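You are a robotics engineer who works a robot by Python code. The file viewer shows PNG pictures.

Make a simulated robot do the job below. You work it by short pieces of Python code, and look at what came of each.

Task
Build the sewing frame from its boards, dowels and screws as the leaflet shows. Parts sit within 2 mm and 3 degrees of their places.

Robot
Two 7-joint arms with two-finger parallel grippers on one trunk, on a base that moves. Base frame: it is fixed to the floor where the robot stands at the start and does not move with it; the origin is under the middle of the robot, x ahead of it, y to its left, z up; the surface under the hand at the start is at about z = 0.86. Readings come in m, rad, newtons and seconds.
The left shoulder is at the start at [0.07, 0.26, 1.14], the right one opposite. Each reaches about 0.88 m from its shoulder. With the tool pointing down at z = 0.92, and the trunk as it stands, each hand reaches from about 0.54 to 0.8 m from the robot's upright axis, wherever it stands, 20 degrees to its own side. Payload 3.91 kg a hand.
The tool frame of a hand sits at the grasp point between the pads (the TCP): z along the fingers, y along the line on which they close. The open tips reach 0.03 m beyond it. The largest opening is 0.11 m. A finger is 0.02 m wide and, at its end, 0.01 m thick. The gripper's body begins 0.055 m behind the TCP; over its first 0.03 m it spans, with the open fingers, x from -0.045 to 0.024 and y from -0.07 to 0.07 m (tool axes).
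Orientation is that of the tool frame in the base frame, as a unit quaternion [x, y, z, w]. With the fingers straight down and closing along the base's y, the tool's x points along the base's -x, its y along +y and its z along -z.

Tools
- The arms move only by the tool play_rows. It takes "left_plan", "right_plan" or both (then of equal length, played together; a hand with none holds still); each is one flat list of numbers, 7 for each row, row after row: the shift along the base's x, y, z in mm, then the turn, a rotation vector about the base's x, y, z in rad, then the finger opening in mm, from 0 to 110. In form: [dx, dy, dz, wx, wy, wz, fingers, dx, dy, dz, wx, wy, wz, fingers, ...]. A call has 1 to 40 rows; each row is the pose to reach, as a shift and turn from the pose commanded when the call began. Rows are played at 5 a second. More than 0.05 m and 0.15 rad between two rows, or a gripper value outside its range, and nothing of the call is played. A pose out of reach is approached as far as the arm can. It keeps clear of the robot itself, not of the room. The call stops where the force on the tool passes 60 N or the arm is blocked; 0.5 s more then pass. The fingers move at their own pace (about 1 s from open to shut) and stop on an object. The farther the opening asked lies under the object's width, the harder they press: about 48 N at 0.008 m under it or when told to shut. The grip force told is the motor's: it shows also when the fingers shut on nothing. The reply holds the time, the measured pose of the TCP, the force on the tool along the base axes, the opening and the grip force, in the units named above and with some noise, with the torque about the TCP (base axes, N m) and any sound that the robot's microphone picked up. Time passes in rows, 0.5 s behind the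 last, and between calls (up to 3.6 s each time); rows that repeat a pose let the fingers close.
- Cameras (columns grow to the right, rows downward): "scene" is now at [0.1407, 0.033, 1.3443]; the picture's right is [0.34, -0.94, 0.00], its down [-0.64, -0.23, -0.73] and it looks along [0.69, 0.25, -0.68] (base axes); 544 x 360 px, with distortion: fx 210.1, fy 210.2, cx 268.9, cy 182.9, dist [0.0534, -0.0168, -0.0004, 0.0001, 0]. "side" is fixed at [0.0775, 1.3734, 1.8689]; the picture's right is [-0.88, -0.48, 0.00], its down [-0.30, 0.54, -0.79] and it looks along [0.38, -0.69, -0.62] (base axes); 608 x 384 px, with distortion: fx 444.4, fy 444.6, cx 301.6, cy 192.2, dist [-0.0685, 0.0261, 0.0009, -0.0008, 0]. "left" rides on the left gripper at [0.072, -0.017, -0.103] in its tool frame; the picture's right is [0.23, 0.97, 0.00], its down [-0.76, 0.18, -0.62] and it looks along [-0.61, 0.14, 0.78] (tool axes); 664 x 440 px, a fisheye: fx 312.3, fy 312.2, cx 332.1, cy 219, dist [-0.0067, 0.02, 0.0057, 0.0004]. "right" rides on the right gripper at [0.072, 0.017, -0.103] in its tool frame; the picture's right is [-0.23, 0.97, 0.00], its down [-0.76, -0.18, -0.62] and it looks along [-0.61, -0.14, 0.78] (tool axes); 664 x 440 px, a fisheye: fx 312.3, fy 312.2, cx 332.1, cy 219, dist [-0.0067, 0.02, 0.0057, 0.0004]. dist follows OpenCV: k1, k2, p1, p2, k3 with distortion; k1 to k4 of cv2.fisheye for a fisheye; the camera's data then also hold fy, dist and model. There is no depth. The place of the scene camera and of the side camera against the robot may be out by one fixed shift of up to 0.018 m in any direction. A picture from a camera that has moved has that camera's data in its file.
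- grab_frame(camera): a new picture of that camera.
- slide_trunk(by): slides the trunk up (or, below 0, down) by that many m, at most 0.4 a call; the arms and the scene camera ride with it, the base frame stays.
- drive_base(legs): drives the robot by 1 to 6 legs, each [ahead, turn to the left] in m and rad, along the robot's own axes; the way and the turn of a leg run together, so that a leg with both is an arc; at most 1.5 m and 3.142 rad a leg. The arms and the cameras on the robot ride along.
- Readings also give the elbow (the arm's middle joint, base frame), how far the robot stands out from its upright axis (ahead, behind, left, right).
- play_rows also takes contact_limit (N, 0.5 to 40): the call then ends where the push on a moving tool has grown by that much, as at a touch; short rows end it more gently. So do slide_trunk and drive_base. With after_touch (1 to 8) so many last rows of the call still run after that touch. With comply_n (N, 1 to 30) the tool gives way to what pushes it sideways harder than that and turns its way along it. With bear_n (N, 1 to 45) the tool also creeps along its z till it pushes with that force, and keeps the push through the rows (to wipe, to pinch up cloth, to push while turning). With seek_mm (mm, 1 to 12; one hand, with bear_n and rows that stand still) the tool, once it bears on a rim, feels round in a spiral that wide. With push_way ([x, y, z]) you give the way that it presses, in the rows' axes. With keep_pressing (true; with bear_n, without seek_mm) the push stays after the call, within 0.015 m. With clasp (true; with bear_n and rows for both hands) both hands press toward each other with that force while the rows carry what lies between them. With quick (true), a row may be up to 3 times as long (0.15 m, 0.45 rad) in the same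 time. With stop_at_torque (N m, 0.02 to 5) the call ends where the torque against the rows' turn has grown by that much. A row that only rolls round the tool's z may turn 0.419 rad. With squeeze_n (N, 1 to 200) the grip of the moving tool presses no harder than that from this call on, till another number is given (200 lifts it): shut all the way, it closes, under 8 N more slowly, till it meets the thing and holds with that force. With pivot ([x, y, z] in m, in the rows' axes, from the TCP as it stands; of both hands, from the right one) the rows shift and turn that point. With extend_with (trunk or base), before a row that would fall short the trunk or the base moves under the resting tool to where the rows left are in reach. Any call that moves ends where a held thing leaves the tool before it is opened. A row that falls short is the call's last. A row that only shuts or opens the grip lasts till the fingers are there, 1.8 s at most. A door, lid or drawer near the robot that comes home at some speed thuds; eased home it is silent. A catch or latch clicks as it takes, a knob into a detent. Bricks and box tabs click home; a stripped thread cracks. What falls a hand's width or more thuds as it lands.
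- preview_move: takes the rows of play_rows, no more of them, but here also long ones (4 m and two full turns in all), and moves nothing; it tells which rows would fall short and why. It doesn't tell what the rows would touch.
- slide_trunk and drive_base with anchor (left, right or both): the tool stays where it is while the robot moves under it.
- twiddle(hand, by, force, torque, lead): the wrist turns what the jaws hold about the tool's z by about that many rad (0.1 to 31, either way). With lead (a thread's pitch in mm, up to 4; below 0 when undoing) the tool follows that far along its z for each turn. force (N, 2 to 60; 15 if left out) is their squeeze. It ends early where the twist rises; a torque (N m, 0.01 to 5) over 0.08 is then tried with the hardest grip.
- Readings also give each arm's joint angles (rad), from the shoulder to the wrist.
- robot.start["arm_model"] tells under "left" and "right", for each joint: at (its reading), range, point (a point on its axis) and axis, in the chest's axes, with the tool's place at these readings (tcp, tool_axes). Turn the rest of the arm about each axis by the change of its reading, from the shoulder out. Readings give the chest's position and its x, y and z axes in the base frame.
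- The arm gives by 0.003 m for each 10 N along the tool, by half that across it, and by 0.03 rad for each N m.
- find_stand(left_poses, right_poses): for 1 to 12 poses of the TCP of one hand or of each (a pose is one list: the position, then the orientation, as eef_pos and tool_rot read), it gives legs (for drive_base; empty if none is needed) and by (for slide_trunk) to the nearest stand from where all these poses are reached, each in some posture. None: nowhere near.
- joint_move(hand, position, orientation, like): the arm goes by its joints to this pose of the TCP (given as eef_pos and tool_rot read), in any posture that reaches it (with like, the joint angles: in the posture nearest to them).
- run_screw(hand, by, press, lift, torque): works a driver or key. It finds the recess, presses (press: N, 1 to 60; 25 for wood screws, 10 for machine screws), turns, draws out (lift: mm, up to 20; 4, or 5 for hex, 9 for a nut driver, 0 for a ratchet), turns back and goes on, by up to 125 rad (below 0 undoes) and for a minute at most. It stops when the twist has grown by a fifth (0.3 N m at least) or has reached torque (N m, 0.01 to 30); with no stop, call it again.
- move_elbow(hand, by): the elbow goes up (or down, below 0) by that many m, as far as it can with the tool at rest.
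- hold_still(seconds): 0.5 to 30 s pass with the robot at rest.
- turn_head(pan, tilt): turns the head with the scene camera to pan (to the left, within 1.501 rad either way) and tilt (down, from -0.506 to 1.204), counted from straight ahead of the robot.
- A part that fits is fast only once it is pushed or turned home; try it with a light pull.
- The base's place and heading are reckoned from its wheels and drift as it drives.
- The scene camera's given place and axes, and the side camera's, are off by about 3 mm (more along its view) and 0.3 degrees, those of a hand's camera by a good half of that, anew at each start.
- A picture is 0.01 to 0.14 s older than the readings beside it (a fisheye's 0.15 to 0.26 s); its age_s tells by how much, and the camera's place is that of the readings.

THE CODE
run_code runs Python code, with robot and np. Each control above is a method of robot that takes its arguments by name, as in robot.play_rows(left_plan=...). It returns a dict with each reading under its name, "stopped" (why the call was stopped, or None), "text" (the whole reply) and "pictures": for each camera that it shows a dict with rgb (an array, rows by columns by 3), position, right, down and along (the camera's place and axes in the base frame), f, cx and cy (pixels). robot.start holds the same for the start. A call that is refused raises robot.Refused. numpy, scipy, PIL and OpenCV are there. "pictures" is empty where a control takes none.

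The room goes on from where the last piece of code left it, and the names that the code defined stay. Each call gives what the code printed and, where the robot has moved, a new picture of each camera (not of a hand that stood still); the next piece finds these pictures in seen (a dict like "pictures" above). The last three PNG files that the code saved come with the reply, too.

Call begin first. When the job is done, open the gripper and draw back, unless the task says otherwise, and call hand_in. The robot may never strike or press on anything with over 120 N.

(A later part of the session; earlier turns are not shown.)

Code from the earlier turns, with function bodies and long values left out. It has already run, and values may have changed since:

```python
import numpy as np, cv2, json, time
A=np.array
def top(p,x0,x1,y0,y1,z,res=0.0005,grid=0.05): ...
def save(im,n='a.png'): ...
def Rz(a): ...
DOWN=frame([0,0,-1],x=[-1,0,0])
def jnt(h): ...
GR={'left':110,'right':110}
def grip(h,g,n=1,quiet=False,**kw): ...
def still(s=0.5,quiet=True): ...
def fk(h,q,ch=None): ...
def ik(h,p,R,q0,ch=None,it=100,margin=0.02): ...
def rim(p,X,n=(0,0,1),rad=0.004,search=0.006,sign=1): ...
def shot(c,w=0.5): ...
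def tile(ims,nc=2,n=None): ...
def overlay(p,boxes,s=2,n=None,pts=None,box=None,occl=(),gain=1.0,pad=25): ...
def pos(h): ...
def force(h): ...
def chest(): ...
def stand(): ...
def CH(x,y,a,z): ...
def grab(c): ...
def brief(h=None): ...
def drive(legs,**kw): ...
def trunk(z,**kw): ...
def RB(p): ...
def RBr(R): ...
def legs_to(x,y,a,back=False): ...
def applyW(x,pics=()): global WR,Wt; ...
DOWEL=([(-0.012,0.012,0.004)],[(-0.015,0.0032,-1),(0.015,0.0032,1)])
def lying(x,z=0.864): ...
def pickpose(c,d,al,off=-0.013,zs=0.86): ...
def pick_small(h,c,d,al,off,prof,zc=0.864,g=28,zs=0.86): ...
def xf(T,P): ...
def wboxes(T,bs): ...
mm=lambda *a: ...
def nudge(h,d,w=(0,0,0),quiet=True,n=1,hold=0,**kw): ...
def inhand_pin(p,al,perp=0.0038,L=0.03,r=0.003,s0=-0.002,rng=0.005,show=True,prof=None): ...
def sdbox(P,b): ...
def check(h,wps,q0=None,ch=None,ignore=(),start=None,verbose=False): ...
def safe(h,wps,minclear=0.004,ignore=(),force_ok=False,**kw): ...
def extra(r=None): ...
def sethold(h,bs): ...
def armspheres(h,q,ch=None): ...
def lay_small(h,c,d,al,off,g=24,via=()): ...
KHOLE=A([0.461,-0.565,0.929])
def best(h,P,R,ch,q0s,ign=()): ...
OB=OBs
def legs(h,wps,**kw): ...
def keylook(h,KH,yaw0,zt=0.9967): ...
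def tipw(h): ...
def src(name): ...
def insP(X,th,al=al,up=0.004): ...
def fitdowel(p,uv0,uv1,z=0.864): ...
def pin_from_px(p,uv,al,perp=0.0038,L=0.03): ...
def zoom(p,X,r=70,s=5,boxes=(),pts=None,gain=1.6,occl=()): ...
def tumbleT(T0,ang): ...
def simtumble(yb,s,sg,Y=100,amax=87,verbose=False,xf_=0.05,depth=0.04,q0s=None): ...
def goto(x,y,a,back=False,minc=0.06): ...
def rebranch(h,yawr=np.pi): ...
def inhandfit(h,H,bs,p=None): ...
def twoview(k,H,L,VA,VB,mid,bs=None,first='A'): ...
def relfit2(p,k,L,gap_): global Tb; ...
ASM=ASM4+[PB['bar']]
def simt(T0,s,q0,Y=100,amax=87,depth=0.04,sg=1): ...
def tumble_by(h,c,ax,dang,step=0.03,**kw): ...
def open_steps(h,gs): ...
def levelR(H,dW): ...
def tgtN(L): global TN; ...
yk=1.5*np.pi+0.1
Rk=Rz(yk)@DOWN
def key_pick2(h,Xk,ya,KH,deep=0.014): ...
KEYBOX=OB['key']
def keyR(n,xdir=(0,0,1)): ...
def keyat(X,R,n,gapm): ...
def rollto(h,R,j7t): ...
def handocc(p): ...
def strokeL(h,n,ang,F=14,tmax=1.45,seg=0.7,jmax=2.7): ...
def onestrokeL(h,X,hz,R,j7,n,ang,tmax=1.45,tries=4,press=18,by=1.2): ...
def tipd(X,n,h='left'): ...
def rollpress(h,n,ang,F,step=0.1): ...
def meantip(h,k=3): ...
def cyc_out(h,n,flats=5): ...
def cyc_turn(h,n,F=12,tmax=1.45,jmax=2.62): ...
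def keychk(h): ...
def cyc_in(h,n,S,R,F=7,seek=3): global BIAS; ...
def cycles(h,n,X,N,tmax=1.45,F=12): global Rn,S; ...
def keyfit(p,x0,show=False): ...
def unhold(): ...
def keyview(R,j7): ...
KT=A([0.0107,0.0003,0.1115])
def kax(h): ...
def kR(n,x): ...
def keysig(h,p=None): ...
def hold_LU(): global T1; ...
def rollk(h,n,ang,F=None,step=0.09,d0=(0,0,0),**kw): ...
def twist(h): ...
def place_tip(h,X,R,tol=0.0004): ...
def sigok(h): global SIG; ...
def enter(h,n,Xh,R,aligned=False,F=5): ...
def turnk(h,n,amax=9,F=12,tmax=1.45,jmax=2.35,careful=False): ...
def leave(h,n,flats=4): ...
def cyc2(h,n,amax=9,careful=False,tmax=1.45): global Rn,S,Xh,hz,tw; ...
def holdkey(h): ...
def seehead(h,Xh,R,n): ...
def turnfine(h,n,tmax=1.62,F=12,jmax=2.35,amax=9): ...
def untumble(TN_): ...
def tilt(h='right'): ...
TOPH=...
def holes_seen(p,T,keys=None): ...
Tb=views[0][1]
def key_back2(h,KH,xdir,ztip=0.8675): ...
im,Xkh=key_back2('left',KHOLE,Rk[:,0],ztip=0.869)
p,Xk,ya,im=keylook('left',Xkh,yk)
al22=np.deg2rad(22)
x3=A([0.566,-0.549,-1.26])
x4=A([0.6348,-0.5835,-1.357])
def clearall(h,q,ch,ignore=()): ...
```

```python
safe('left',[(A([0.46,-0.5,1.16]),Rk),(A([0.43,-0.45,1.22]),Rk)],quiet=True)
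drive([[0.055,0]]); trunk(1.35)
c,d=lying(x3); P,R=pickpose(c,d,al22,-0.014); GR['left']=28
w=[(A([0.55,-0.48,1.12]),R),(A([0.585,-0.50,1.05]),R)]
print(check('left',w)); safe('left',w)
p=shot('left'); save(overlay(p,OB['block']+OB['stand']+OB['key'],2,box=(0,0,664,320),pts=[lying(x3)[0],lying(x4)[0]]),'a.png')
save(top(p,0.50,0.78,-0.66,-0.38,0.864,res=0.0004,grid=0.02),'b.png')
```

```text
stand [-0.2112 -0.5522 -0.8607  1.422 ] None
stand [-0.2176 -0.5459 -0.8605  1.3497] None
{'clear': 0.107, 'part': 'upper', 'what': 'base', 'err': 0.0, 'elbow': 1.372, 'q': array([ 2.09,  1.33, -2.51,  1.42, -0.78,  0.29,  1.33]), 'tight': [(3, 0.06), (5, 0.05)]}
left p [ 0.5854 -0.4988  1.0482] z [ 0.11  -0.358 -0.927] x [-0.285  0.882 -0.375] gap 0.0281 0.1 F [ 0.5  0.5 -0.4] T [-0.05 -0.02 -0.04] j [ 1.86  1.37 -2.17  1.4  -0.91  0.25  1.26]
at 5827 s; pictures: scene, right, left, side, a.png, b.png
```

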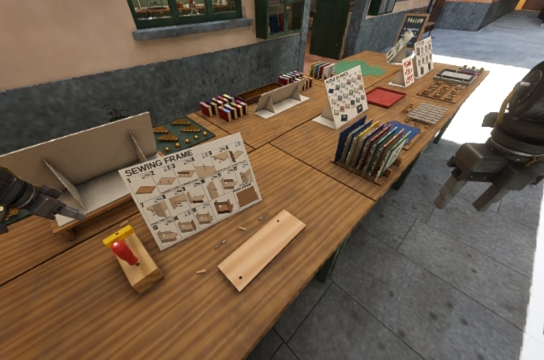

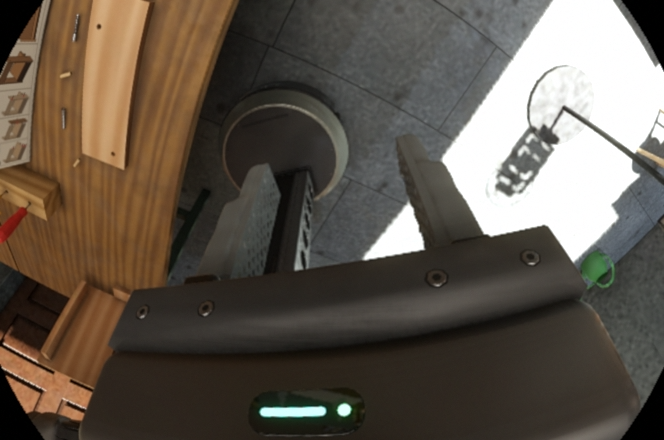

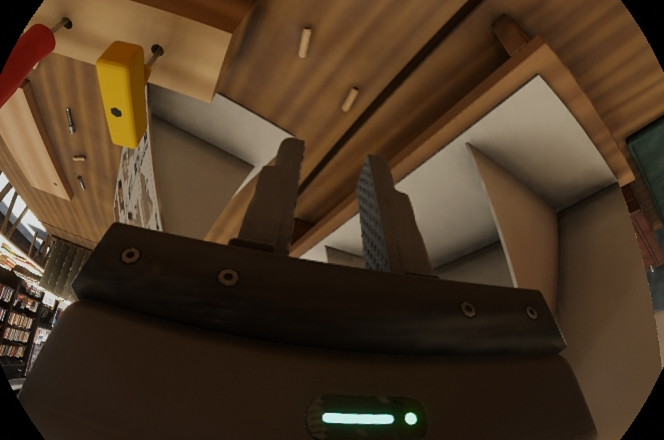

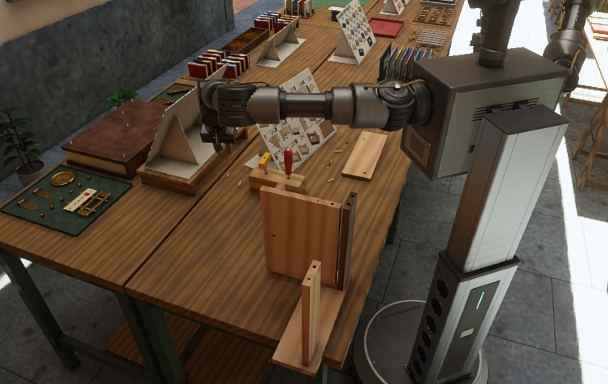

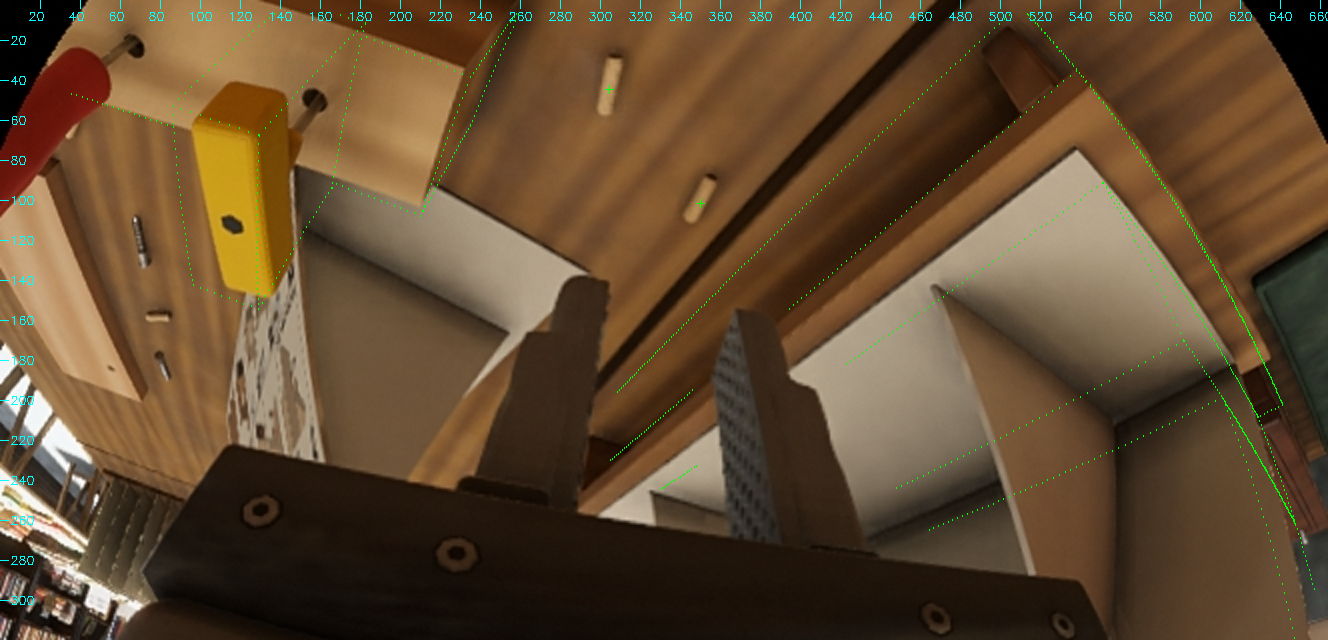

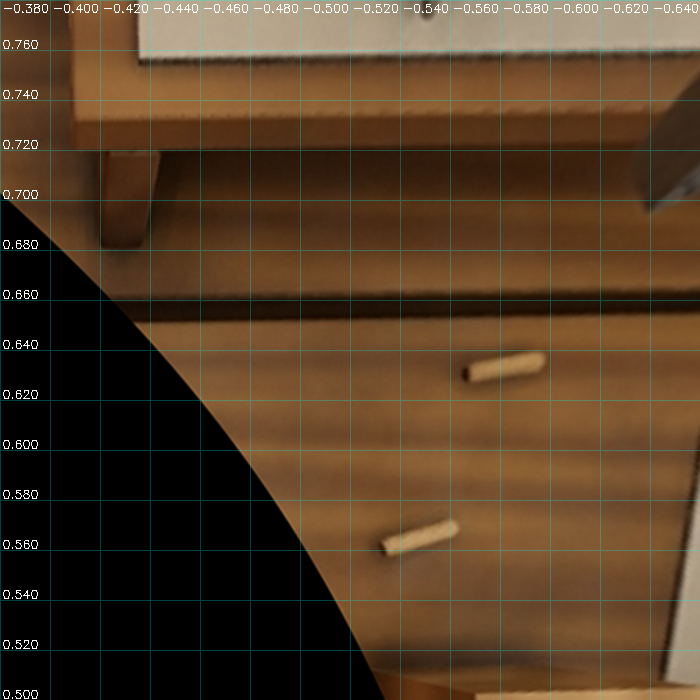

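```python
x3=fitdowel(p,(307,29),(302,56)); x4=fitdowel(p,(355,88),(345,110))
ch=chest()
for c in [(0.22,-0.5),(0.22,-0.58),(0.17,-0.6),(0.25,-0.45),(0.17,-0.66)]:
    for hd in (-1.36,-2.0):
        P,R=pickpose(A(list(c)+[0.864]),A([np.cos(hd),np.sin(hd),0]),al22,-0.014); q,e=ik('left',P,R,A([1.4,1.3,-2.1,1.8,-0.6,0.0,1.3]),ch,60)
        print(c,hd,np.round(q,2),'%.3f'%e,clearall('left',q,ch,('table',)))
q0s=[A([2.0,0.5,-2.1,1.8,-1.0,0.2,-1.5]),A([1.4,0.8,-2,1.7,0.3,0.6,-2.0]),A([2.0,0.5,-2.1,1.8,-1.0,0.2,0.5])]
for s in [(-0.4,-0.5,0.3,1.35),(-0.36,-0.55,0.3,1.35),(-0.36,-0.6,0.5,1.35)]:
    ch=CH(*s); print(s)
    for c,hd in [((0.22,-0.5),1.78),((0.17,-0.6),1.78),((0.26,-0.69),2.1),((0.26,-0.69),-1.0),((0.298,-0.89),0.0)]:
        P,R=pickpose(A(list(c)+[0.864]),A([np.cos(hd),np.sin(hd),0]),al22,-0.014); print('  pick',c,hd,best('right',P,R,ch,q0s,('table','RU')))
    for k in ('ap1','base','bar'):
        for th in (0.8,1.3):
            P,R=insP(xf(Tb,mm(150,*TOPH[k][:2])),th,al22); print('  ins',k,th,best('right',P,R,ch,q0s))
```

```text
n [45] med 0.28 in 0.69
dowel [ 0.5655 -0.5466 -1.2675]
n [46] med 0.46 in 0.73
dowel [ 0.6329 -0.5807 -1.3689]
(0.22, -0.5) -1.36 [ 0.98  1.38 -2.3   2.34  0.14 -0.74  1.11] 0.000 {'foot': (-0.005, 'forearm'), 'base': (0.008, 'elbow'), 'block': (0.072, 'body'), 'red': (0.092, 'body')}
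(0.22, -0.5) -2.0 [ 1.18  1.42 -2.27  2.23 -0.28 -0.38  0.77] 0.000 {'foot': (0.009, 'forearm'), 'base': (0.025, 'elbow'), 'block': (0.044, 'body'), 'red': (0.07, 'body')}
(0.22, -0.58) -1.36 [ 1.08  1.17 -2.18  2.32 -0.19 -0.86  1.5 ] 0.000 {'block': (0.045, 'body'), 'foot': (0.045, 'elbow'), 'red': (0.067, 'body'), 'base': (0.069, 'elbow')}
(0.22, -0.58) -2.0 [ 1.23  1.2  -2.19  2.21 -0.39 -0.44  1.02] 0.000 {'block': (0.016, 'body'), 'red': (0.032, 'forearm'), 'foot': (0.063, 'elbow'), 'base': (0.08, 'elbow')}
(0.17, -0.6) -1.36 [ 1.01  1.02 -2.17  2.38 -0.18 -1.06  1.58] 0.000 {'foot': (0.059, 'upper'), 'red': (0.086, 'forearm'), 'base': (0.09, 'upper'), 'block': (0.091, 'body')}
(0.17, -0.6) -2.0 [ 1.17  1.08 -2.19  2.29 -0.37 -0.63  1.11] 0.000 {'red': (0.059, 'forearm'), 'block': (0.066, 'body'), 'foot': (0.076, 'elbow'), 'base': (0.099, 'upper')}
(0.25, -0.45) -1.36 [ 1.06  1.54 -2.38  2.27  0.11 -0.53  1.05] 0.000 {'foot': (-0.034, 'forearm'), 'base': (-0.004, 'forearm'), 'LU': (0.089, 'camera'), 'block': (0.097, 'body')}
(0.25, -0.45) -2.0 [ 1.22  1.56 -2.29  2.15 -0.31 -0.21  0.65] 0.000 {'foot': (-0.016, 'forearm'), 'base': (0.005, 'forearm'), 'block': (0.066, 'body'), 'red': (0.079, 'body')}
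(0.17, -0.66) -1.36 [ 1.2   0.78 -2.19  2.31 -0.54 -1.03  2.08] 0.000 {'red': (0.05, 'forearm'), 'block': (0.096, 'body'), 'RU': (0.106, 'body'), 'foot': (0.132, 'upper')}
(0.17, -0.66) -2.0 [ 1.24  0.91 -2.15  2.22 -0.48 -0.6   1.31] 0.000 {'red': (0.036, 'forearm'), 'block': (0.073, 'body'), 'RU': (0.094, 'body'), 'leaflet': (0.115, 'body')}
(-0.4, -0.5, 0.3, 1.35)
  pick (0.22, -0.5) 1.78 [ 1.24  0.49 -1.71  1.18 -0.92  0.12  0.76] e0.000 m0.54 elb 1.23 cl 0.024 body block
  pick (0.17, -0.6) 1.78 [ 1.25  0.79 -1.82  1.53 -0.81  0.06  0.8 ] e0.000 m0.65 elb 1.25 cl 0.084 body block
  pick (0.26, -0.69) 2.1 [ 1.35  0.62 -2.06  0.86 -0.91  0.61  0.16] e0.000 m0.51 elb 1.26 cl 0.046 body leaflet
  pick (0.26, -0.69) -1.0 [ 1.57  0.32 -2.53  1.36 -0.91 -0.08 -2.3 ] e0.000 m0.03 elb 1.32 cl 0.037 body block
  pick (0.298, -0.89) 0.0 [ 1.36  1.07 -2.1   1.36 -0.54 -0.18  2.18] e0.000 m0.47 elb 1.29 cl 0.097 body leaflet
  ins ap1 0.8 [ 1.06  0.12 -1.43  2.17  0.38 -1.59 -2.31] e0.000 m0.34 elb 1.17 cl 0.078 body dark
  ins ap1 1.3 [ 1.6   0.37 -1.75  2.14 -0.3  -0.72 -1.31] e0.000 m0.38 elb 1.35 cl 0.078 body dark
  ins base 0.8 [ 1.85 -0.12 -1.86  1.91 -1.09 -1.03 -0.09] e0.000 m0.28 elb 1.44 cl 0.027 body dark
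  ins base 1.3 [ 1.61  0.28 -1.76  1.92 -0.27 -0.59 -1.33] e0.000 m0.60 elb 1.36 cl 0.027 body dark
  ins bar 0.8 [ 1.3  -0.38 -1.42  1.25 -0.34 -1.13 -1.54] e0.024 m0.02 elb 1.26 cl 0.046 body dark
  ins bar 1.3 [ 1.59 -0.28 -1.74  1.22 -0.3  -0.43 -1.29] e0.000 m0.12 elb 1.35 cl 0.038 forearm dark
(-0.36, -0.55, 0.3, 1.35)
  pick (0.22, -0.5) 1.78 [ 1.23  0.44 -1.7   1.3  -0.91  0.01  0.9 ] e0.000 m0.55 elb 1.23 cl 0.024 body block
  pick (0.17, -0.6) 1.78 [ 1.24  0.72 -1.82  1.66 -0.8  -0.07  0.94] e0.000 m0.66 elb 1.24 cl 0.084 body block
  pick (0.26, -0.69) 2.1 [ 1.35  0.67 -1.99  1.16 -0.87  0.41  0.34] e0.000 m0.58 elb 1.27 cl 0.046 body leaflet
  pick (0.26, -0.69) -1.0 [ 1.57  0.23 -2.5   1.46 -0.97 -0.12 -2.13] e0.000 m0.06 elb 1.32 cl 0.037 body block
  pick (0.298, -0.89) 0.0 [ 1.37  1.08 -2.1   1.58 -0.58 -0.37  2.3 ] e0.000 m0.46 elb 1.29 cl 0.097 body leaflet
  ins ap1 0.8 [ 1.13 -0.03 -1.5   2.07  0.27 -1.65 -2.11] e0.000 m0.36 elb 1.19 cl 0.078 body dark
  ins ap1 1.3 [ 1.62  0.19 -1.75  2.08 -0.36 -0.82 -1.19] e0.000 m0.43 elb 1.36 cl 0.078 body dark
  ins base 0.8 [ 1.04 -0.13 -1.17  1.84 -0.59 -1.49 -1.61] e0.000 m0.27 elb 1.17 cl 0.027 body dark
  ins base 1.3 [ 1.63  0.11 -1.77  1.86 -0.3  -0.68 -1.24] e0.000 m0.52 elb 1.36 cl 0.027 body dark
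  ins bar 0.8 [ 1.29 -0.38 -1.47  1.27 -0.3  -1.15 -1.52] e0.082 m0.02 elb 1.26 cl 0.009 body dark
  ins bar 1.3 [ 1.44 -0.38 -1.54  1.11 -0.36 -0.5  -1.53] e0.016 m0.02 elb 1.31 cl 0.033 forearm dark
(-0.36, -0.6, 0.5, 1.35)
  pick (0.22, -0.5) 1.78 [ 1.21  0.62 -1.72  1.46 -0.84 -0.06  1.05] e0.000 m0.62 elb 1.23 cl 0.024 body block
  pick (0.17, -0.6) 1.78 [ 1.23  0.88 -1.87  1.8  -0.71 -0.16  1.07] e0.000 m0.70 elb 1.25 cl 0.084 body block
  pick (0.26, -0.69) 2.1 [ 1.3   0.92 -1.92  1.39 -0.82  0.28  0.47] e0.000 m0.64 elb 1.27 cl 0.046 body leaflet
  pick (0.26, -0.69) -1.0 [ 1.58  0.38 -2.5   1.59 -1.   -0.17 -1.98] e0.000 m0.07 elb 1.33 cl 0.037 body block
  pick (0.298, -0.89) 0.0 [ 1.42  1.27 -2.24  1.76 -0.52 -0.48  2.41] e0.000 m0.33 elb 1.31 cl 0.097 body leaflet
  ins ap1 0.8 [ 1.22  0.05 -1.55  2.05  0.31 -1.74 -2.01] e0.000 m0.27 elb 1.22 cl 0.078 body dark
  ins ap1 1.3 [ 1.67  0.26 -1.79  2.11 -0.43 -0.93 -1.03] e0.000 m0.40 elb 1.38 cl 0.078 body dark
  ins base 0.8 [ 1.07 -0.02 -1.2   1.84 -0.31 -1.57 -1.76] e0.000 m0.38 elb 1.18 cl 0.027 body dark
  ins base 1.3 [ 1.66  0.22 -1.8   1.89 -0.34 -0.78 -1.13] e0.000 m0.62 elb 1.38 cl 0.027 body dark
  ins bar 0.8 [ 1.25 -0.38 -1.34  1.09 -0.16 -1.2  -1.74] e0.050 m0.02 elb 1.25 cl 0.023 body dark
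  ins bar 1.3 [ 1.56 -0.33 -1.71  1.01 -0.35 -0.47 -1.28] e0.000 m0.07 elb 1.34 cl 0.038 forearm dark
at 5827 s; pictures: none, as the robot has not moved
```

```python
c,d=lying(x4); P,R=pickpose(c,d,al22,-0.014)
w=[(P+A([-0.02,0.02,0.12]),R),(P+A([0,0,0.05])-d*0.008,R)]
print(check('left',w+[(P,R)],ignore=('table',))); safe('left',w)
H,im=pick_small('left',c,d,al22,-0.014,DOWEL); extra()
p=shot('left'); H2,im2=inhand_pin(p,al22); print(H,H2); tile([im,im2],2,'a.png')
```

```text
{'clear': 0.015, 'part': 'body', 'what': 'stand', 'err': 0.0, 'elbow': 1.267, 'q': array([ 1.3 ,  0.96, -2.16,  0.79, -0.43,  0.54,  1.29]), 'tight': []}
left p [ 0.6259 -0.556   0.9428] z [ 0.072 -0.369 -0.927] x [-0.185  0.908 -0.376] gap 0.0281 0.1 F [ 0.5  0.1 -0.2] T [-0.02 -0.01 -0.01] j [ 1.44  1.06 -2.14  0.95 -0.57  0.48  1.23]
n [46] med 0.47 in 0.84
refit [ 0.6333 -0.5802 -1.4092]
touch [ 1.  -0.7 -0.3] True [-0.1  0.1  0.9]
gap 0.006 [0.2 0.2 0.9]
end at s=-5.4 y=1.0 score 16
(array([-0.0044, -0.0007,  0.0309]), array([-0.9257, -0.0025,  0.3782])) (array([-0.0003,  0.001 ,  0.0301]), array([-0.9272,  0.    ,  0.3746]))
at 5839 s; pictures: scene, left, side, a.png
```

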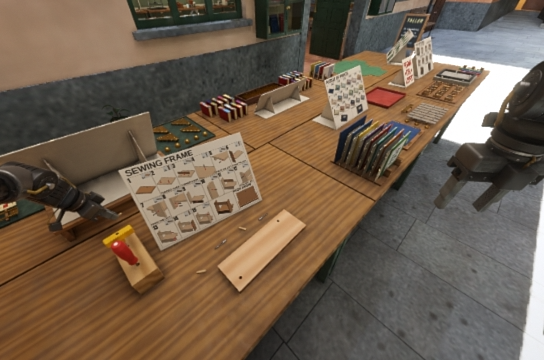

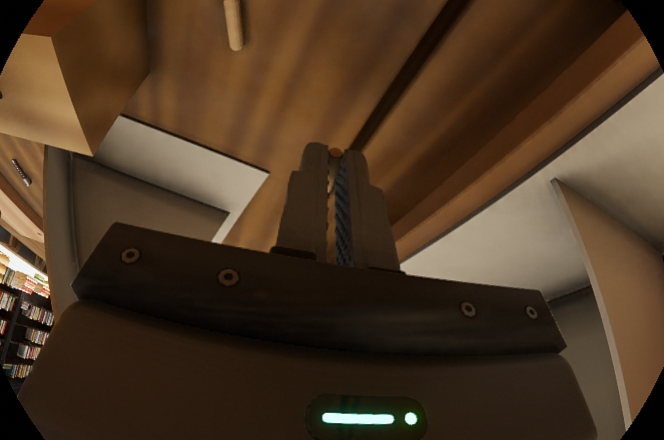

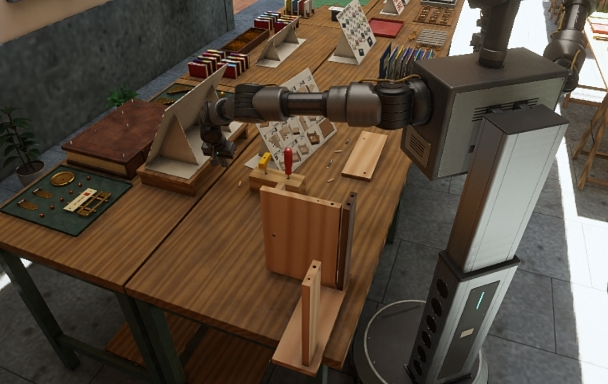

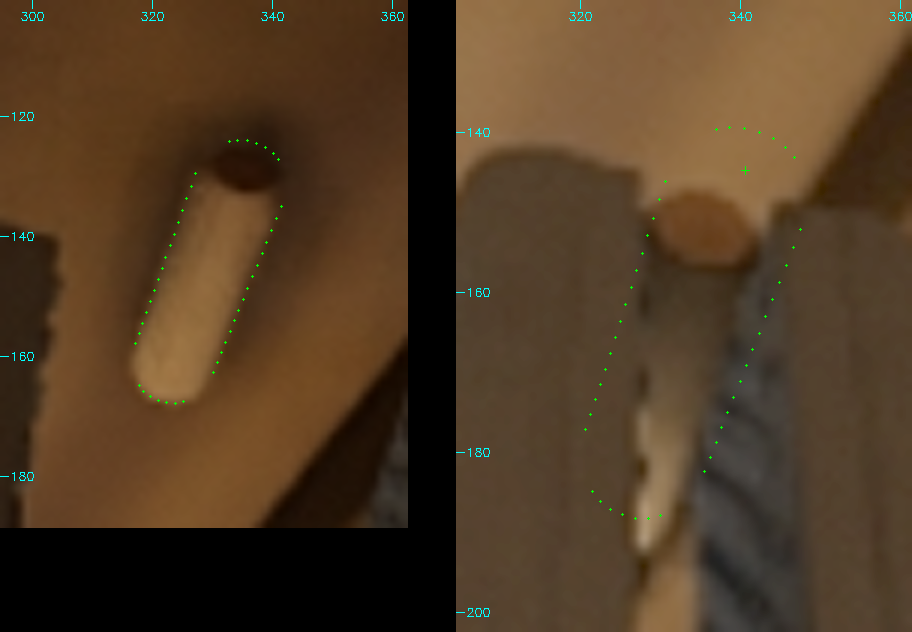

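```python
cl=A([0.18,-0.62,0.864]); dl=A([np.cos(-1.36),np.sin(-1.36),0]); Pl_,Rl_=pickpose(cl,dl,al22,-0.014)
via=[(A([0.59,-0.52,1.02]),R),(A([0.55,-0.5,1.14]),R),(A([0.28,-0.56,1.16]),Rl_),(Pl_+A([0,0,0.15]),Rl_)]
print(check('left',via+[(Pl_+A([0,0,0.008]),Rl_)]))
legs('left',via); brief('left'); print(clearall('left',A(jnt('left')),chest()),check('left',[(Pl_+A([0,0,0.008]),Rl_)]))
```

```text
{'clear': 0.046, 'part': 'body', 'what': 'stand', 'err': 0.066, 'elbow': 1.25, 'q': array([ 1.26,  0.89, -2.42,  2.37, -0.17, -1.03,  1.77]), 'tight': [(3, 0.01), (4, 0.01)]}
Traceback (most recent call last):
  File "code417", line 4, in <module>
    legs('left',via); brief('left'); print(clearall('left',A(jnt('left')),chest()),check('left',[(Pl_+A([0,0,0.008]),Rl_)]))
    ~~~~^^^^^^^^^^^^
  File "code164", line 2, in legs
    for w in wps: r=safe(h,[w],quiet=True,**kw)
                    ~~~~^^^^^^^^^^^^^^^^^^^^^^^
Exception: left hand would fall short: row 1 (row 1: joint 3, 4 at its end (1 is at the shoulder); short by 0.045 m and 0.0 rad; the last pose is in reach with the trunk moved by -0.15 m; with extend_with the robot looks for a place from which the rows are in reach)
at 5842 s; pictures: scene, left, side
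```

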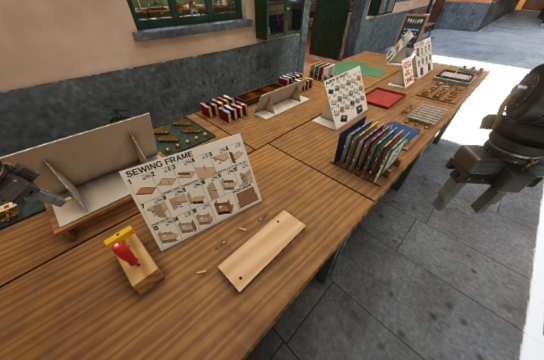

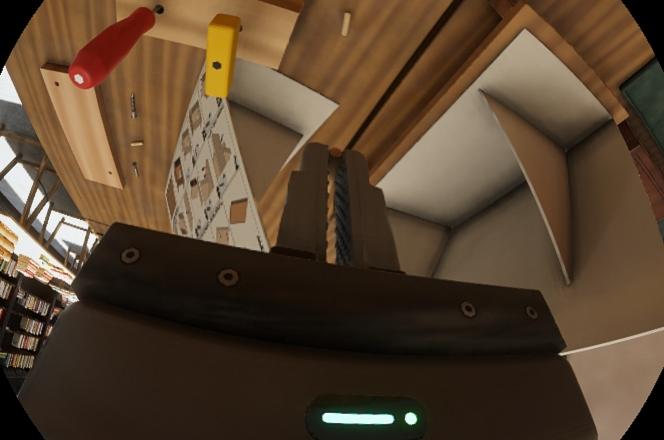

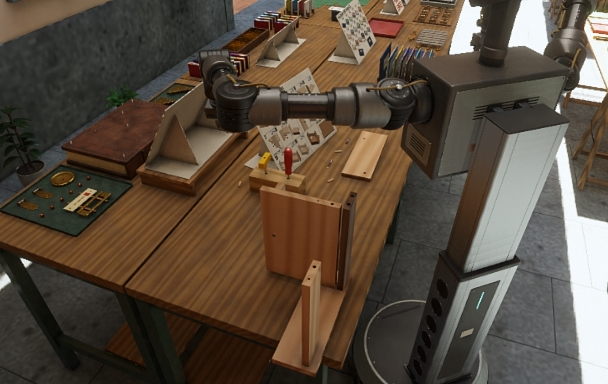

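```python
s0=stand(); qn=A(jnt('left')); brief('left')
for back,z in ((0,1.43),(0.1,1.43),(0.18,1.43),(0.18,1.38)):
    s=(s0[0]-back*np.cos(s0[2]),s0[1]-back*np.sin(s0[2]),s0[2],z); ch=CH(*s); st=fk('left',qn,ch)[:2]
    for cl in (A([0.18,-0.62,0.864]),A([0.21,-0.52,0.864])):
      for hd in (-1.36,-2.0):
        dl=A([np.cos(hd),np.sin(hd),0]); Pl_,Rl_=pickpose(cl,dl,al22,-0.014)
        via=[(A([0.36,-0.56,1.15]),Rl_),(A([0.25,cl[1]-0.01,1.08]),Rl_),(Pl_+A([0,0,0.08]),Rl_),(Pl_+A([0,0,0.008]),Rl_)]
        print(back,z,cl[:2],hd,check('left',via,q0=qn,ch=ch,start=st,ignore=('table',)))
```

```text
left p [ 0.5497 -0.4987  1.1419] z [ 0.075 -0.361 -0.93 ] x [-0.186  0.911 -0.369] gap 0.006 47.8 F [ 0.1 -0.5  0.5] T [ 0.02 -0.02 -0.01] j [ 1.99  1.45 -1.91  1.54 -1.29  0.2   1.18]
0 1.43 [ 0.18 -0.62] -1.36 {'clear': 0.072, 'part': 'body', 'what': 'red', 'err': 0.0, 'elbow': 1.253, 'q': array([ 0.82,  0.94, -2.04,  2.13, -0.07, -0.93,  1.44]), 'tight': [(4, 0.06)]}
0 1.43 [ 0.18 -0.62] -2.0 {'clear': 0.051, 'part': 'forearm', 'what': 'red', 'err': 0.0, 'elbow': 1.29, 'q': array([ 1.02,  0.96, -2.16,  2.04, -0.23, -0.54,  1.01]), 'tight': []}
0 1.43 [ 0.21 -0.52] -1.36 {'clear': 0.048, 'part': 'forearm', 'what': 'foot', 'err': 0.0105, 'elbow': 1.301, 'q': array([ 0.96,  1.1 , -2.5 ,  2.13,  0.41, -0.74,  1.16]), 'tight': [(3, 0.01), (4, 0.01)]}
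0 1.43 [ 0.21 -0.52] -2.0 {'clear': 0.045, 'part': 'body', 'what': 'block', 'err': 0.0, 'elbow': 1.328, 'q': array([ 1.05,  1.17, -2.37,  2.04, -0.02, -0.39,  0.77]), 'tight': []}
0.1 1.43 [ 0.18 -0.62] -1.36 {'clear': 0.072, 'part': 'body', 'what': 'red', 'err': 0.0, 'elbow': 1.285, 'q': array([ 1.08,  0.82, -2.09,  1.93, -0.34, -0.72,  1.74]), 'tight': []}
0.1 1.43 [ 0.18 -0.62] -2.0 {'clear': 0.057, 'part': 'body', 'what': 'block', 'err': 0.0, 'elbow': 1.301, 'q': array([ 1.13,  0.85, -2.07,  1.81, -0.4 , -0.32,  1.13]), 'tight': []}
0.1 1.43 [ 0.21 -0.52] -1.36 {'clear': 0.022, 'part': 'forearm', 'what': 'foot', 'err': 0.0, 'elbow': 1.31, 'q': array([ 1.02,  1.08, -2.17,  1.99, -0.1 , -0.62,  1.45]), 'tight': []}
0.1 1.43 [ 0.21 -0.52] -2.0 {'clear': 0.033, 'part': 'forearm', 'what': 'foot', 'err': 0.0, 'elbow': 1.326, 'q': array([ 1.11,  1.08, -2.17,  1.86, -0.28, -0.24,  0.93]), 'tight': []}
0.18 1.43 [ 0.18 -0.62] -1.36 {'clear': 0.064, 'part': 'elbow', 'what': 'foot', 'err': 0.0, 'elbow': 1.295, 'q': array([ 1.15,  0.73, -2.04,  1.71, -0.44, -0.52,  1.79]), 'tight': []}
0.18 1.43 [ 0.18 -0.62] -2.0 {'clear': 0.057, 'part': 'body', 'what': 'block', 'err': 0.0, 'elbow': 1.302, 'q': array([ 1.17,  0.75, -2.01,  1.56, -0.49, -0.13,  1.13]), 'tight': []}
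0.18 1.43 [ 0.21 -0.52] -1.36 {'clear': 0.017, 'part': 'forearm', 'what': 'foot', 'err': 0.0, 'elbow': 1.312, 'q': array([ 1.11,  0.98, -2.09,  1.81, -0.29, -0.48,  1.58]), 'tight': []}
0.18 1.43 [ 0.21 -0.52] -2.0 {'clear': 0.023, 'part': 'forearm', 'what': 'foot', 'err': 0.0, 'elbow': 1.321, 'q': array([ 1.15,  0.97, -2.07,  1.66, -0.4 , -0.09,  0.98]), 'tight': []}
0.18 1.38 [ 0.18 -0.62] -1.36 {'clear': 0.047, 'part': 'elbow', 'what': 'foot', 'err': 0.0, 'elbow': 1.275, 'q': array([ 1.24,  0.78, -2.  ,  1.85, -0.58, -0.55,  1.88]), 'tight': []}
0.18 1.38 [ 0.18 -0.62] -2.0 {'clear': 0.047, 'part': 'elbow', 'what': 'foot', 'err': 0.0, 'elbow': 1.282, 'q': array([ 1.26,  0.81, -1.98,  1.7 , -0.59, -0.16,  1.19]), 'tight': []}
0.18 1.38 [ 0.21 -0.52] -1.36 {'clear': -0.001, 'part': 'forearm', 'what': 'foot', 'err': 0.0, 'elbow': 1.292, 'q': array([ 1.21,  1.05, -2.06,  1.95, -0.43, -0.51,  1.65]), 'tight': []}
0.18 1.38 [ 0.21 -0.52] -2.0 {'clear': 0.007, 'part': 'forearm', 'what': 'foot', 'err': 0.0, 'elbow': 1.301, 'q': array([ 1.26,  1.05, -2.05,  1.79, -0.51, -0.12,  1.03]), 'tight': []}
at 5842 s; pictures: none, as the robot has not moved
```

```python
trunk(1.425)
cl=A([0.18,-0.63,0.864]); hd=-1.6; dl=A([np.cos(hd),np.sin(hd),0]); Pl_,Rl_=pickpose(cl,dl,al22,-0.014)
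via=[(A([0.48,-0.54,1.16]),Rl_),(A([0.36,-0.58,1.15]),Rl_),(A([0.25,-0.63,1.08]),Rl_),(Pl_+A([0,0,0.08]),Rl_)]
print(check('left',via+[(Pl_+A([0,0,0.008]),Rl_)],ignore=('table',)))
for w_ in via:
    safe('left',[w_],quiet=True,minclear=0.02); print(np.round(jnt('left'),2),clearall('left',A(jnt('left')),chest()))
lay_small('left',cl,dl,al22,-0.014); extra()
p=shot('left'); save(top(p,0.14,0.32,-0.75,-0.58,0.864,res=0.00025,grid=0.01),'a.png')
```

```text
stand [-0.216  -0.5475 -0.8605  1.4251] None
{'clear': 0.062, 'part': 'body', 'what': 'red', 'err': 0.0, 'elbow': 1.266, 'q': array([ 0.92,  0.95, -2.09,  2.11, -0.15, -0.79,  1.31]), 'tight': []}
[ 1.84  1.46 -1.94  1.79 -1.11  0.16  1.19] {'leaflet': (0.135, 'body'), 'red': (0.151, 'body'), 'base': (0.173, 'upper'), 'foot': (0.187, 'upper')}
[ 1.75  1.44 -1.9   2.25 -1.06 -0.09  1.61] {'red': (0.132, 'body'), 'base': (0.171, 'elbow'), 'leaflet': (0.175, 'body'), 'foot': (0.184, 'elbow')}
[ 1.57  1.12 -2.09  2.43 -0.82 -0.54  1.88] {'red': (0.073, 'body'), 'leaflet': (0.162, 'body'), 'key': (0.179, 'body'), 'block': (0.193, 'body')}
[ 1.1   1.   -2.09  2.31 -0.43 -0.86  1.57] {'red': (0.103, 'body'), 'block': (0.112, 'body'), 'foot': (0.123, 'elbow'), 'base': (0.147, 'elbow')}
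laid at [ 1.1 -0.1  0.2] [-0.6 -0.1  0.4]
at 5855 s; pictures: scene, right, left, side, a.png
```

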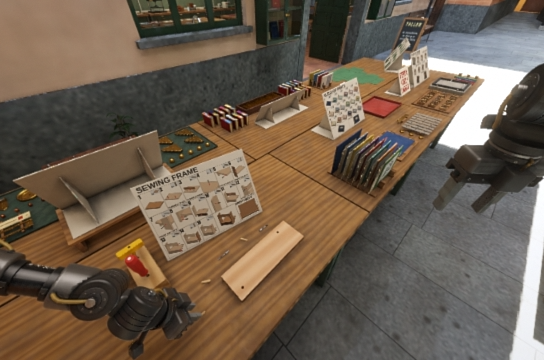

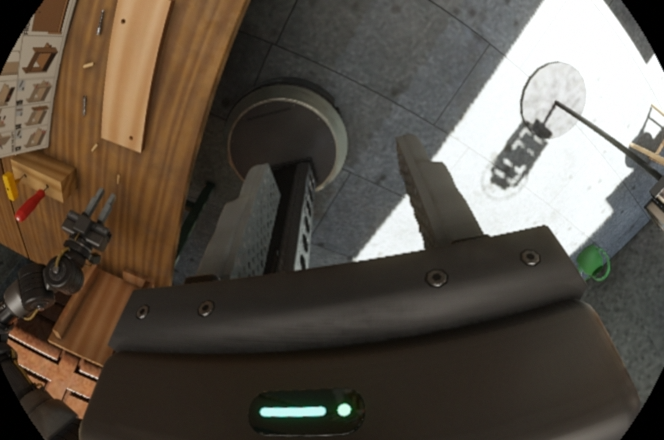

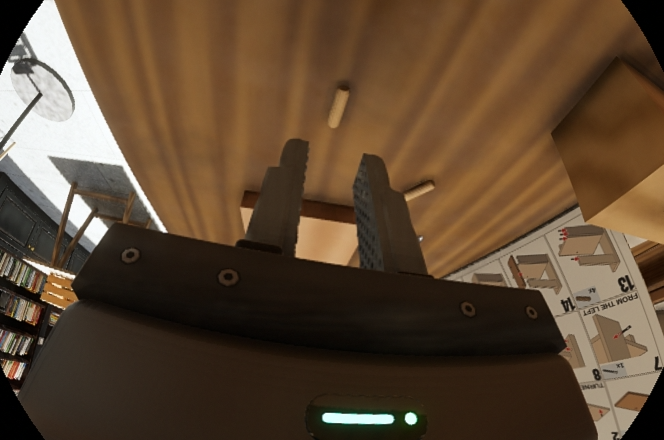

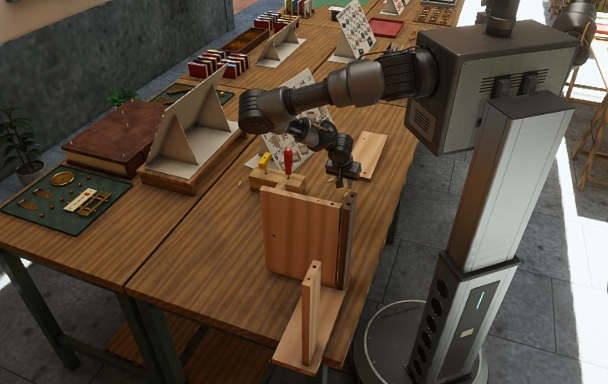

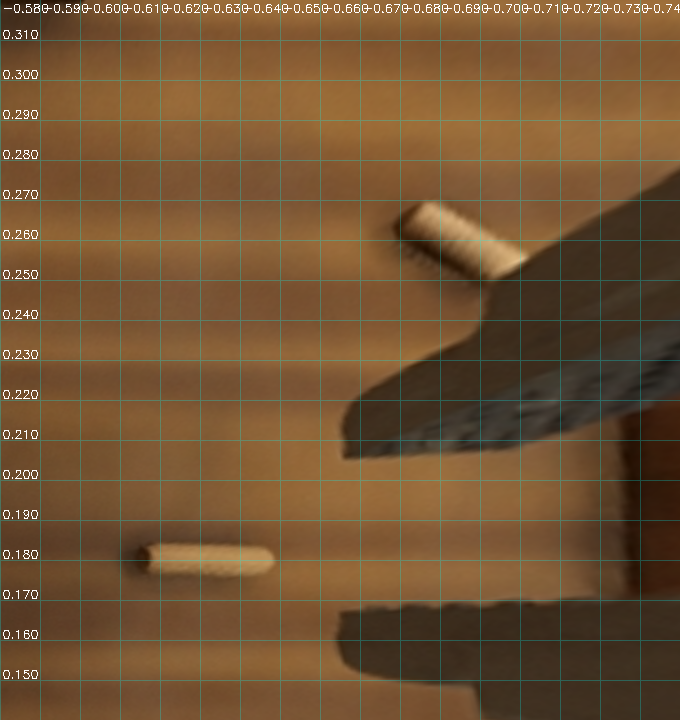

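```python
xd1=A([0.180,-0.632,1.55]); xd2=A([0.259,-0.695,1.07])
c,d=lying(x3); P,R=pickpose(c,d,al22,-0.014); GR['left']=28
via=[(Pl_+A([0,0,0.08]),Rl_),(A([0.25,-0.63,1.08]),Rl_),(A([0.36,-0.58,1.15]),Rl_),(A([0.5,-0.53,1.14]),R),(P+A([0.012,0.0,0.15]),R),(P+A([0.004,0,0.05])-d*0.008,R)]
print(check('left',via+[(P,R)],ignore=('table',)))
legs('left',via,minclear=0.008); print(clearall('left',A(jnt('left')),chest()))
H,im=pick_small('left',c,d,al22,-0.014,DOWEL); extra()
nudge('left',[0.01,0,0.06],n=3)
p=shot('left'); H2,im2=inhand_pin(p,al22,s0=0,rng=0.003); print(H,H2); tile([im,im2],2,'a.png')
```

```text
{'clear': 0.016, 'part': 'body', 'what': 'key', 'err': 0.0, 'elbow': 1.298, 'q': array([ 1.1 ,  1.05, -2.09,  1.05, -0.24,  0.27,  1.42]), 'tight': []}
{'key': (0.023, 'body'), 'block': (0.06, 'body'), 'leaflet': (0.086, 'body'), 'stand': (0.09, 'body')}
n [38] med 0.27 in 0.80
refit [ 0.5658 -0.5466 -1.3083]
touch [-1.1 -0.3 -0.6] True [-0.4  0.6 -0.1]
gap 0.006 [-0.3  0.3  0.5]
end at s=-2.3 y=0.3 score 9
(array([-0.0044,  0.0013,  0.0318]), array([-0.9273,  0.0019,  0.3742])) (array([-0.0032,  0.0003,  0.0312]), array([-0.9272,  0.    ,  0.3746]))
at 5875 s; pictures: scene, left, side, a.png
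```

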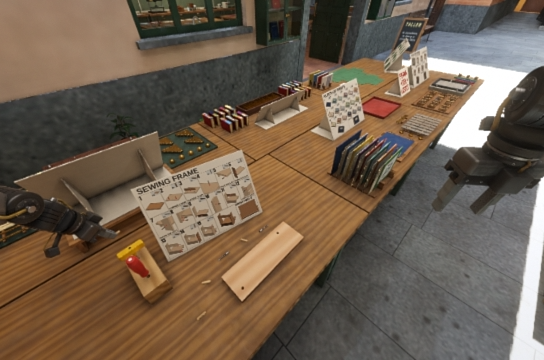

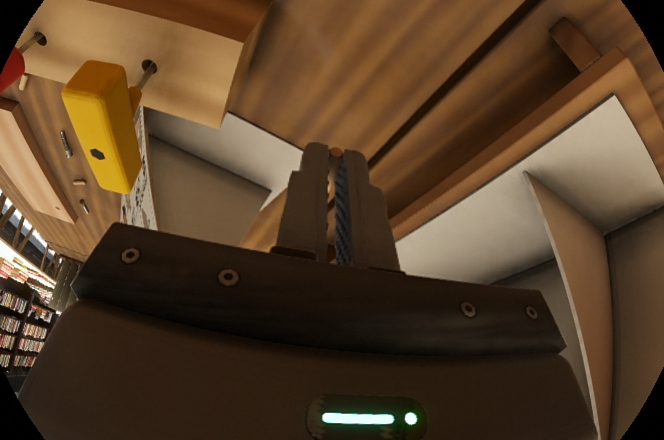

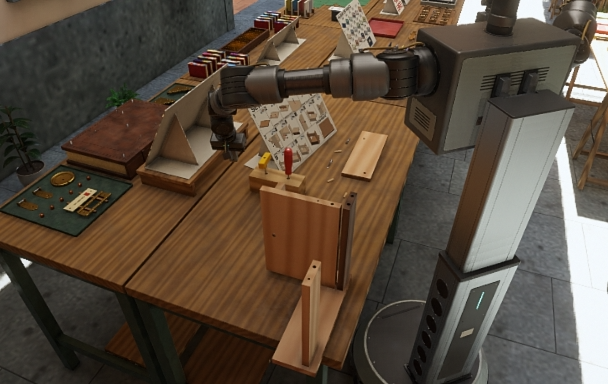

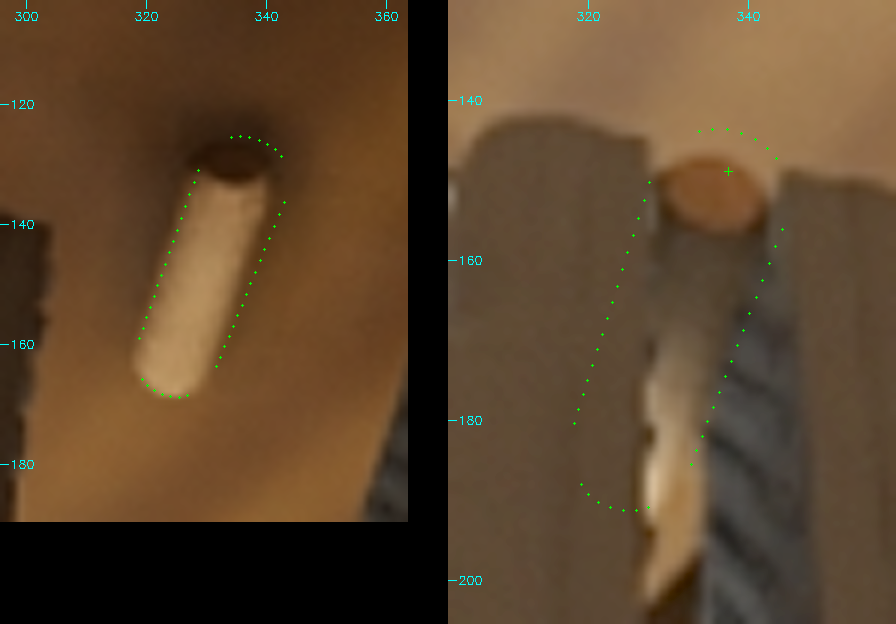

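```python
HL,im=pin_from_px(p,(335.7,152.0),al22); print(HL)
w=[(A([0.56,-0.5,1.12]),R),(A([0.45,-0.5,1.24]),Rz(-0.6)@Rk),(RB([0.47,0.33,1.31]),RBr(Rz(np.pi)@DOWN))]
print(check('left',w)); legs('left',w); brief('left')
s=(-0.4,-0.5,0.3,1.38); ch=CH(*s)
for th in (-0.4,-0.8,-1.2):
    P,R=insP(xf(Tb,mm(150,*TOPH['bar'][:2])),th,al22); print(th,best('left',P,R,ch,[A([1.4,0.8,-2,1.7,0.3,0.6,-2.0]),A(jnt('left'))]))
print(np.round(legs_to(-0.4,-0.5,0.3,True),2))
```

```text
end at s=-0.1 y=-0.0
(array([-0.0053, -0.    ,  0.0321]), array([-0.9272,  0.    ,  0.3746]))
{'clear': 0.077, 'part': 'body', 'what': 'key', 'err': 0.0, 'elbow': 1.394, 'q': array([ 2.37,  0.72, -2.29,  2.01, -1.2 ,  0.46, -0.41]), 'tight': [(5, 0.01)]}
left p [ 0.3404 -0.6879  1.3118] z [-0.006  0.001 -1.   ] x [ 0.653 -0.757 -0.005] gap 0.006 48.1 F [-0.8  1.2  0.3] T [-0.01  0.01 -0.02] j [ 2.36  0.72 -2.27  2.01 -1.22  0.47 -0.4 ]
-0.4 [ 1.71  1.34 -2.02  1.98 -0.09  0.05 -1.69] e0.000 m0.54 elb 1.38 cl 0.066 body bar
-0.8 [ 1.76  1.23 -2.09  1.66 -0.11  0.64 -1.83] e0.000 m0.48 elb 1.39 cl 0.052 body bar
-1.2 [ 1.75  1.01 -2.19  1.28 -0.07  1.19 -1.95] e0.000 m0.38 elb 1.40 cl 0.045 body bar
[[ 0.    0.61]
 [-0.19  0.  ]
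 [ 0.    0.55]]
at 5883 s; pictures: scene, left, side
```

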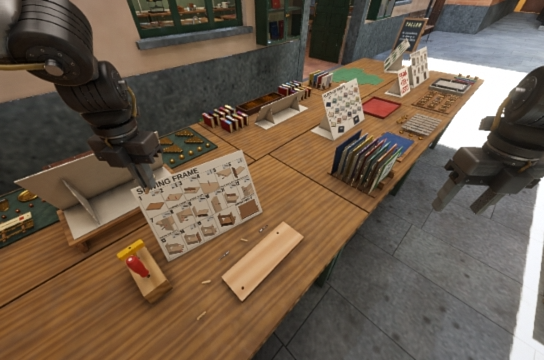

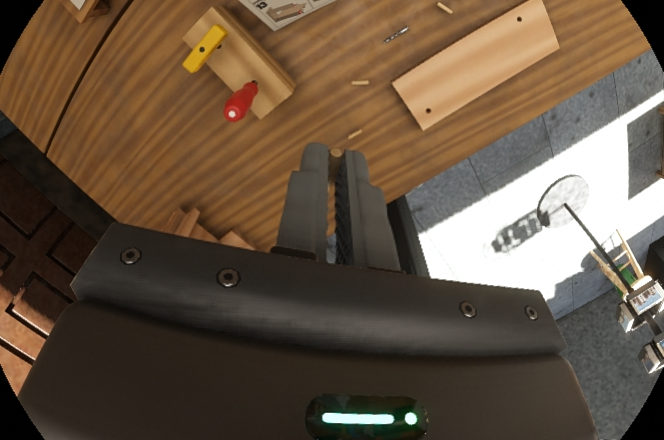

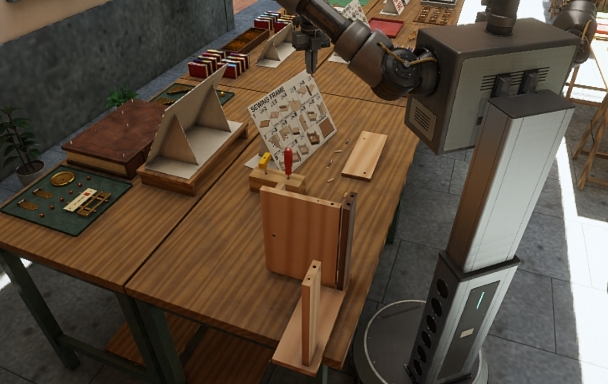

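```python
goto(-0.4,-0.5,0.3,back=True)
pl=shot('left'); pr=grab('right'); BX=wboxes(Tb,ASM)
tile([overlay(pl,BX,2),overlay(pr,BX+OB['RU'],2,box=(0,0,500,300))],2,'a.png')
```

```text
[[0.0, 0.61], [-0.19, 0.0], [0.0, 0.55]] ((0.189, 'body', 'base', array([-0.4 , -0.5 , -0.19,  1.43])), (0.384, 'camera', 'leaflet', array([-0.22, -0.55, -0.25,  1.43])))
stand [-0.4    -0.5019  0.3254  1.4297] None
at 5889 s; pictures: scene, right, left, side, a.png
```

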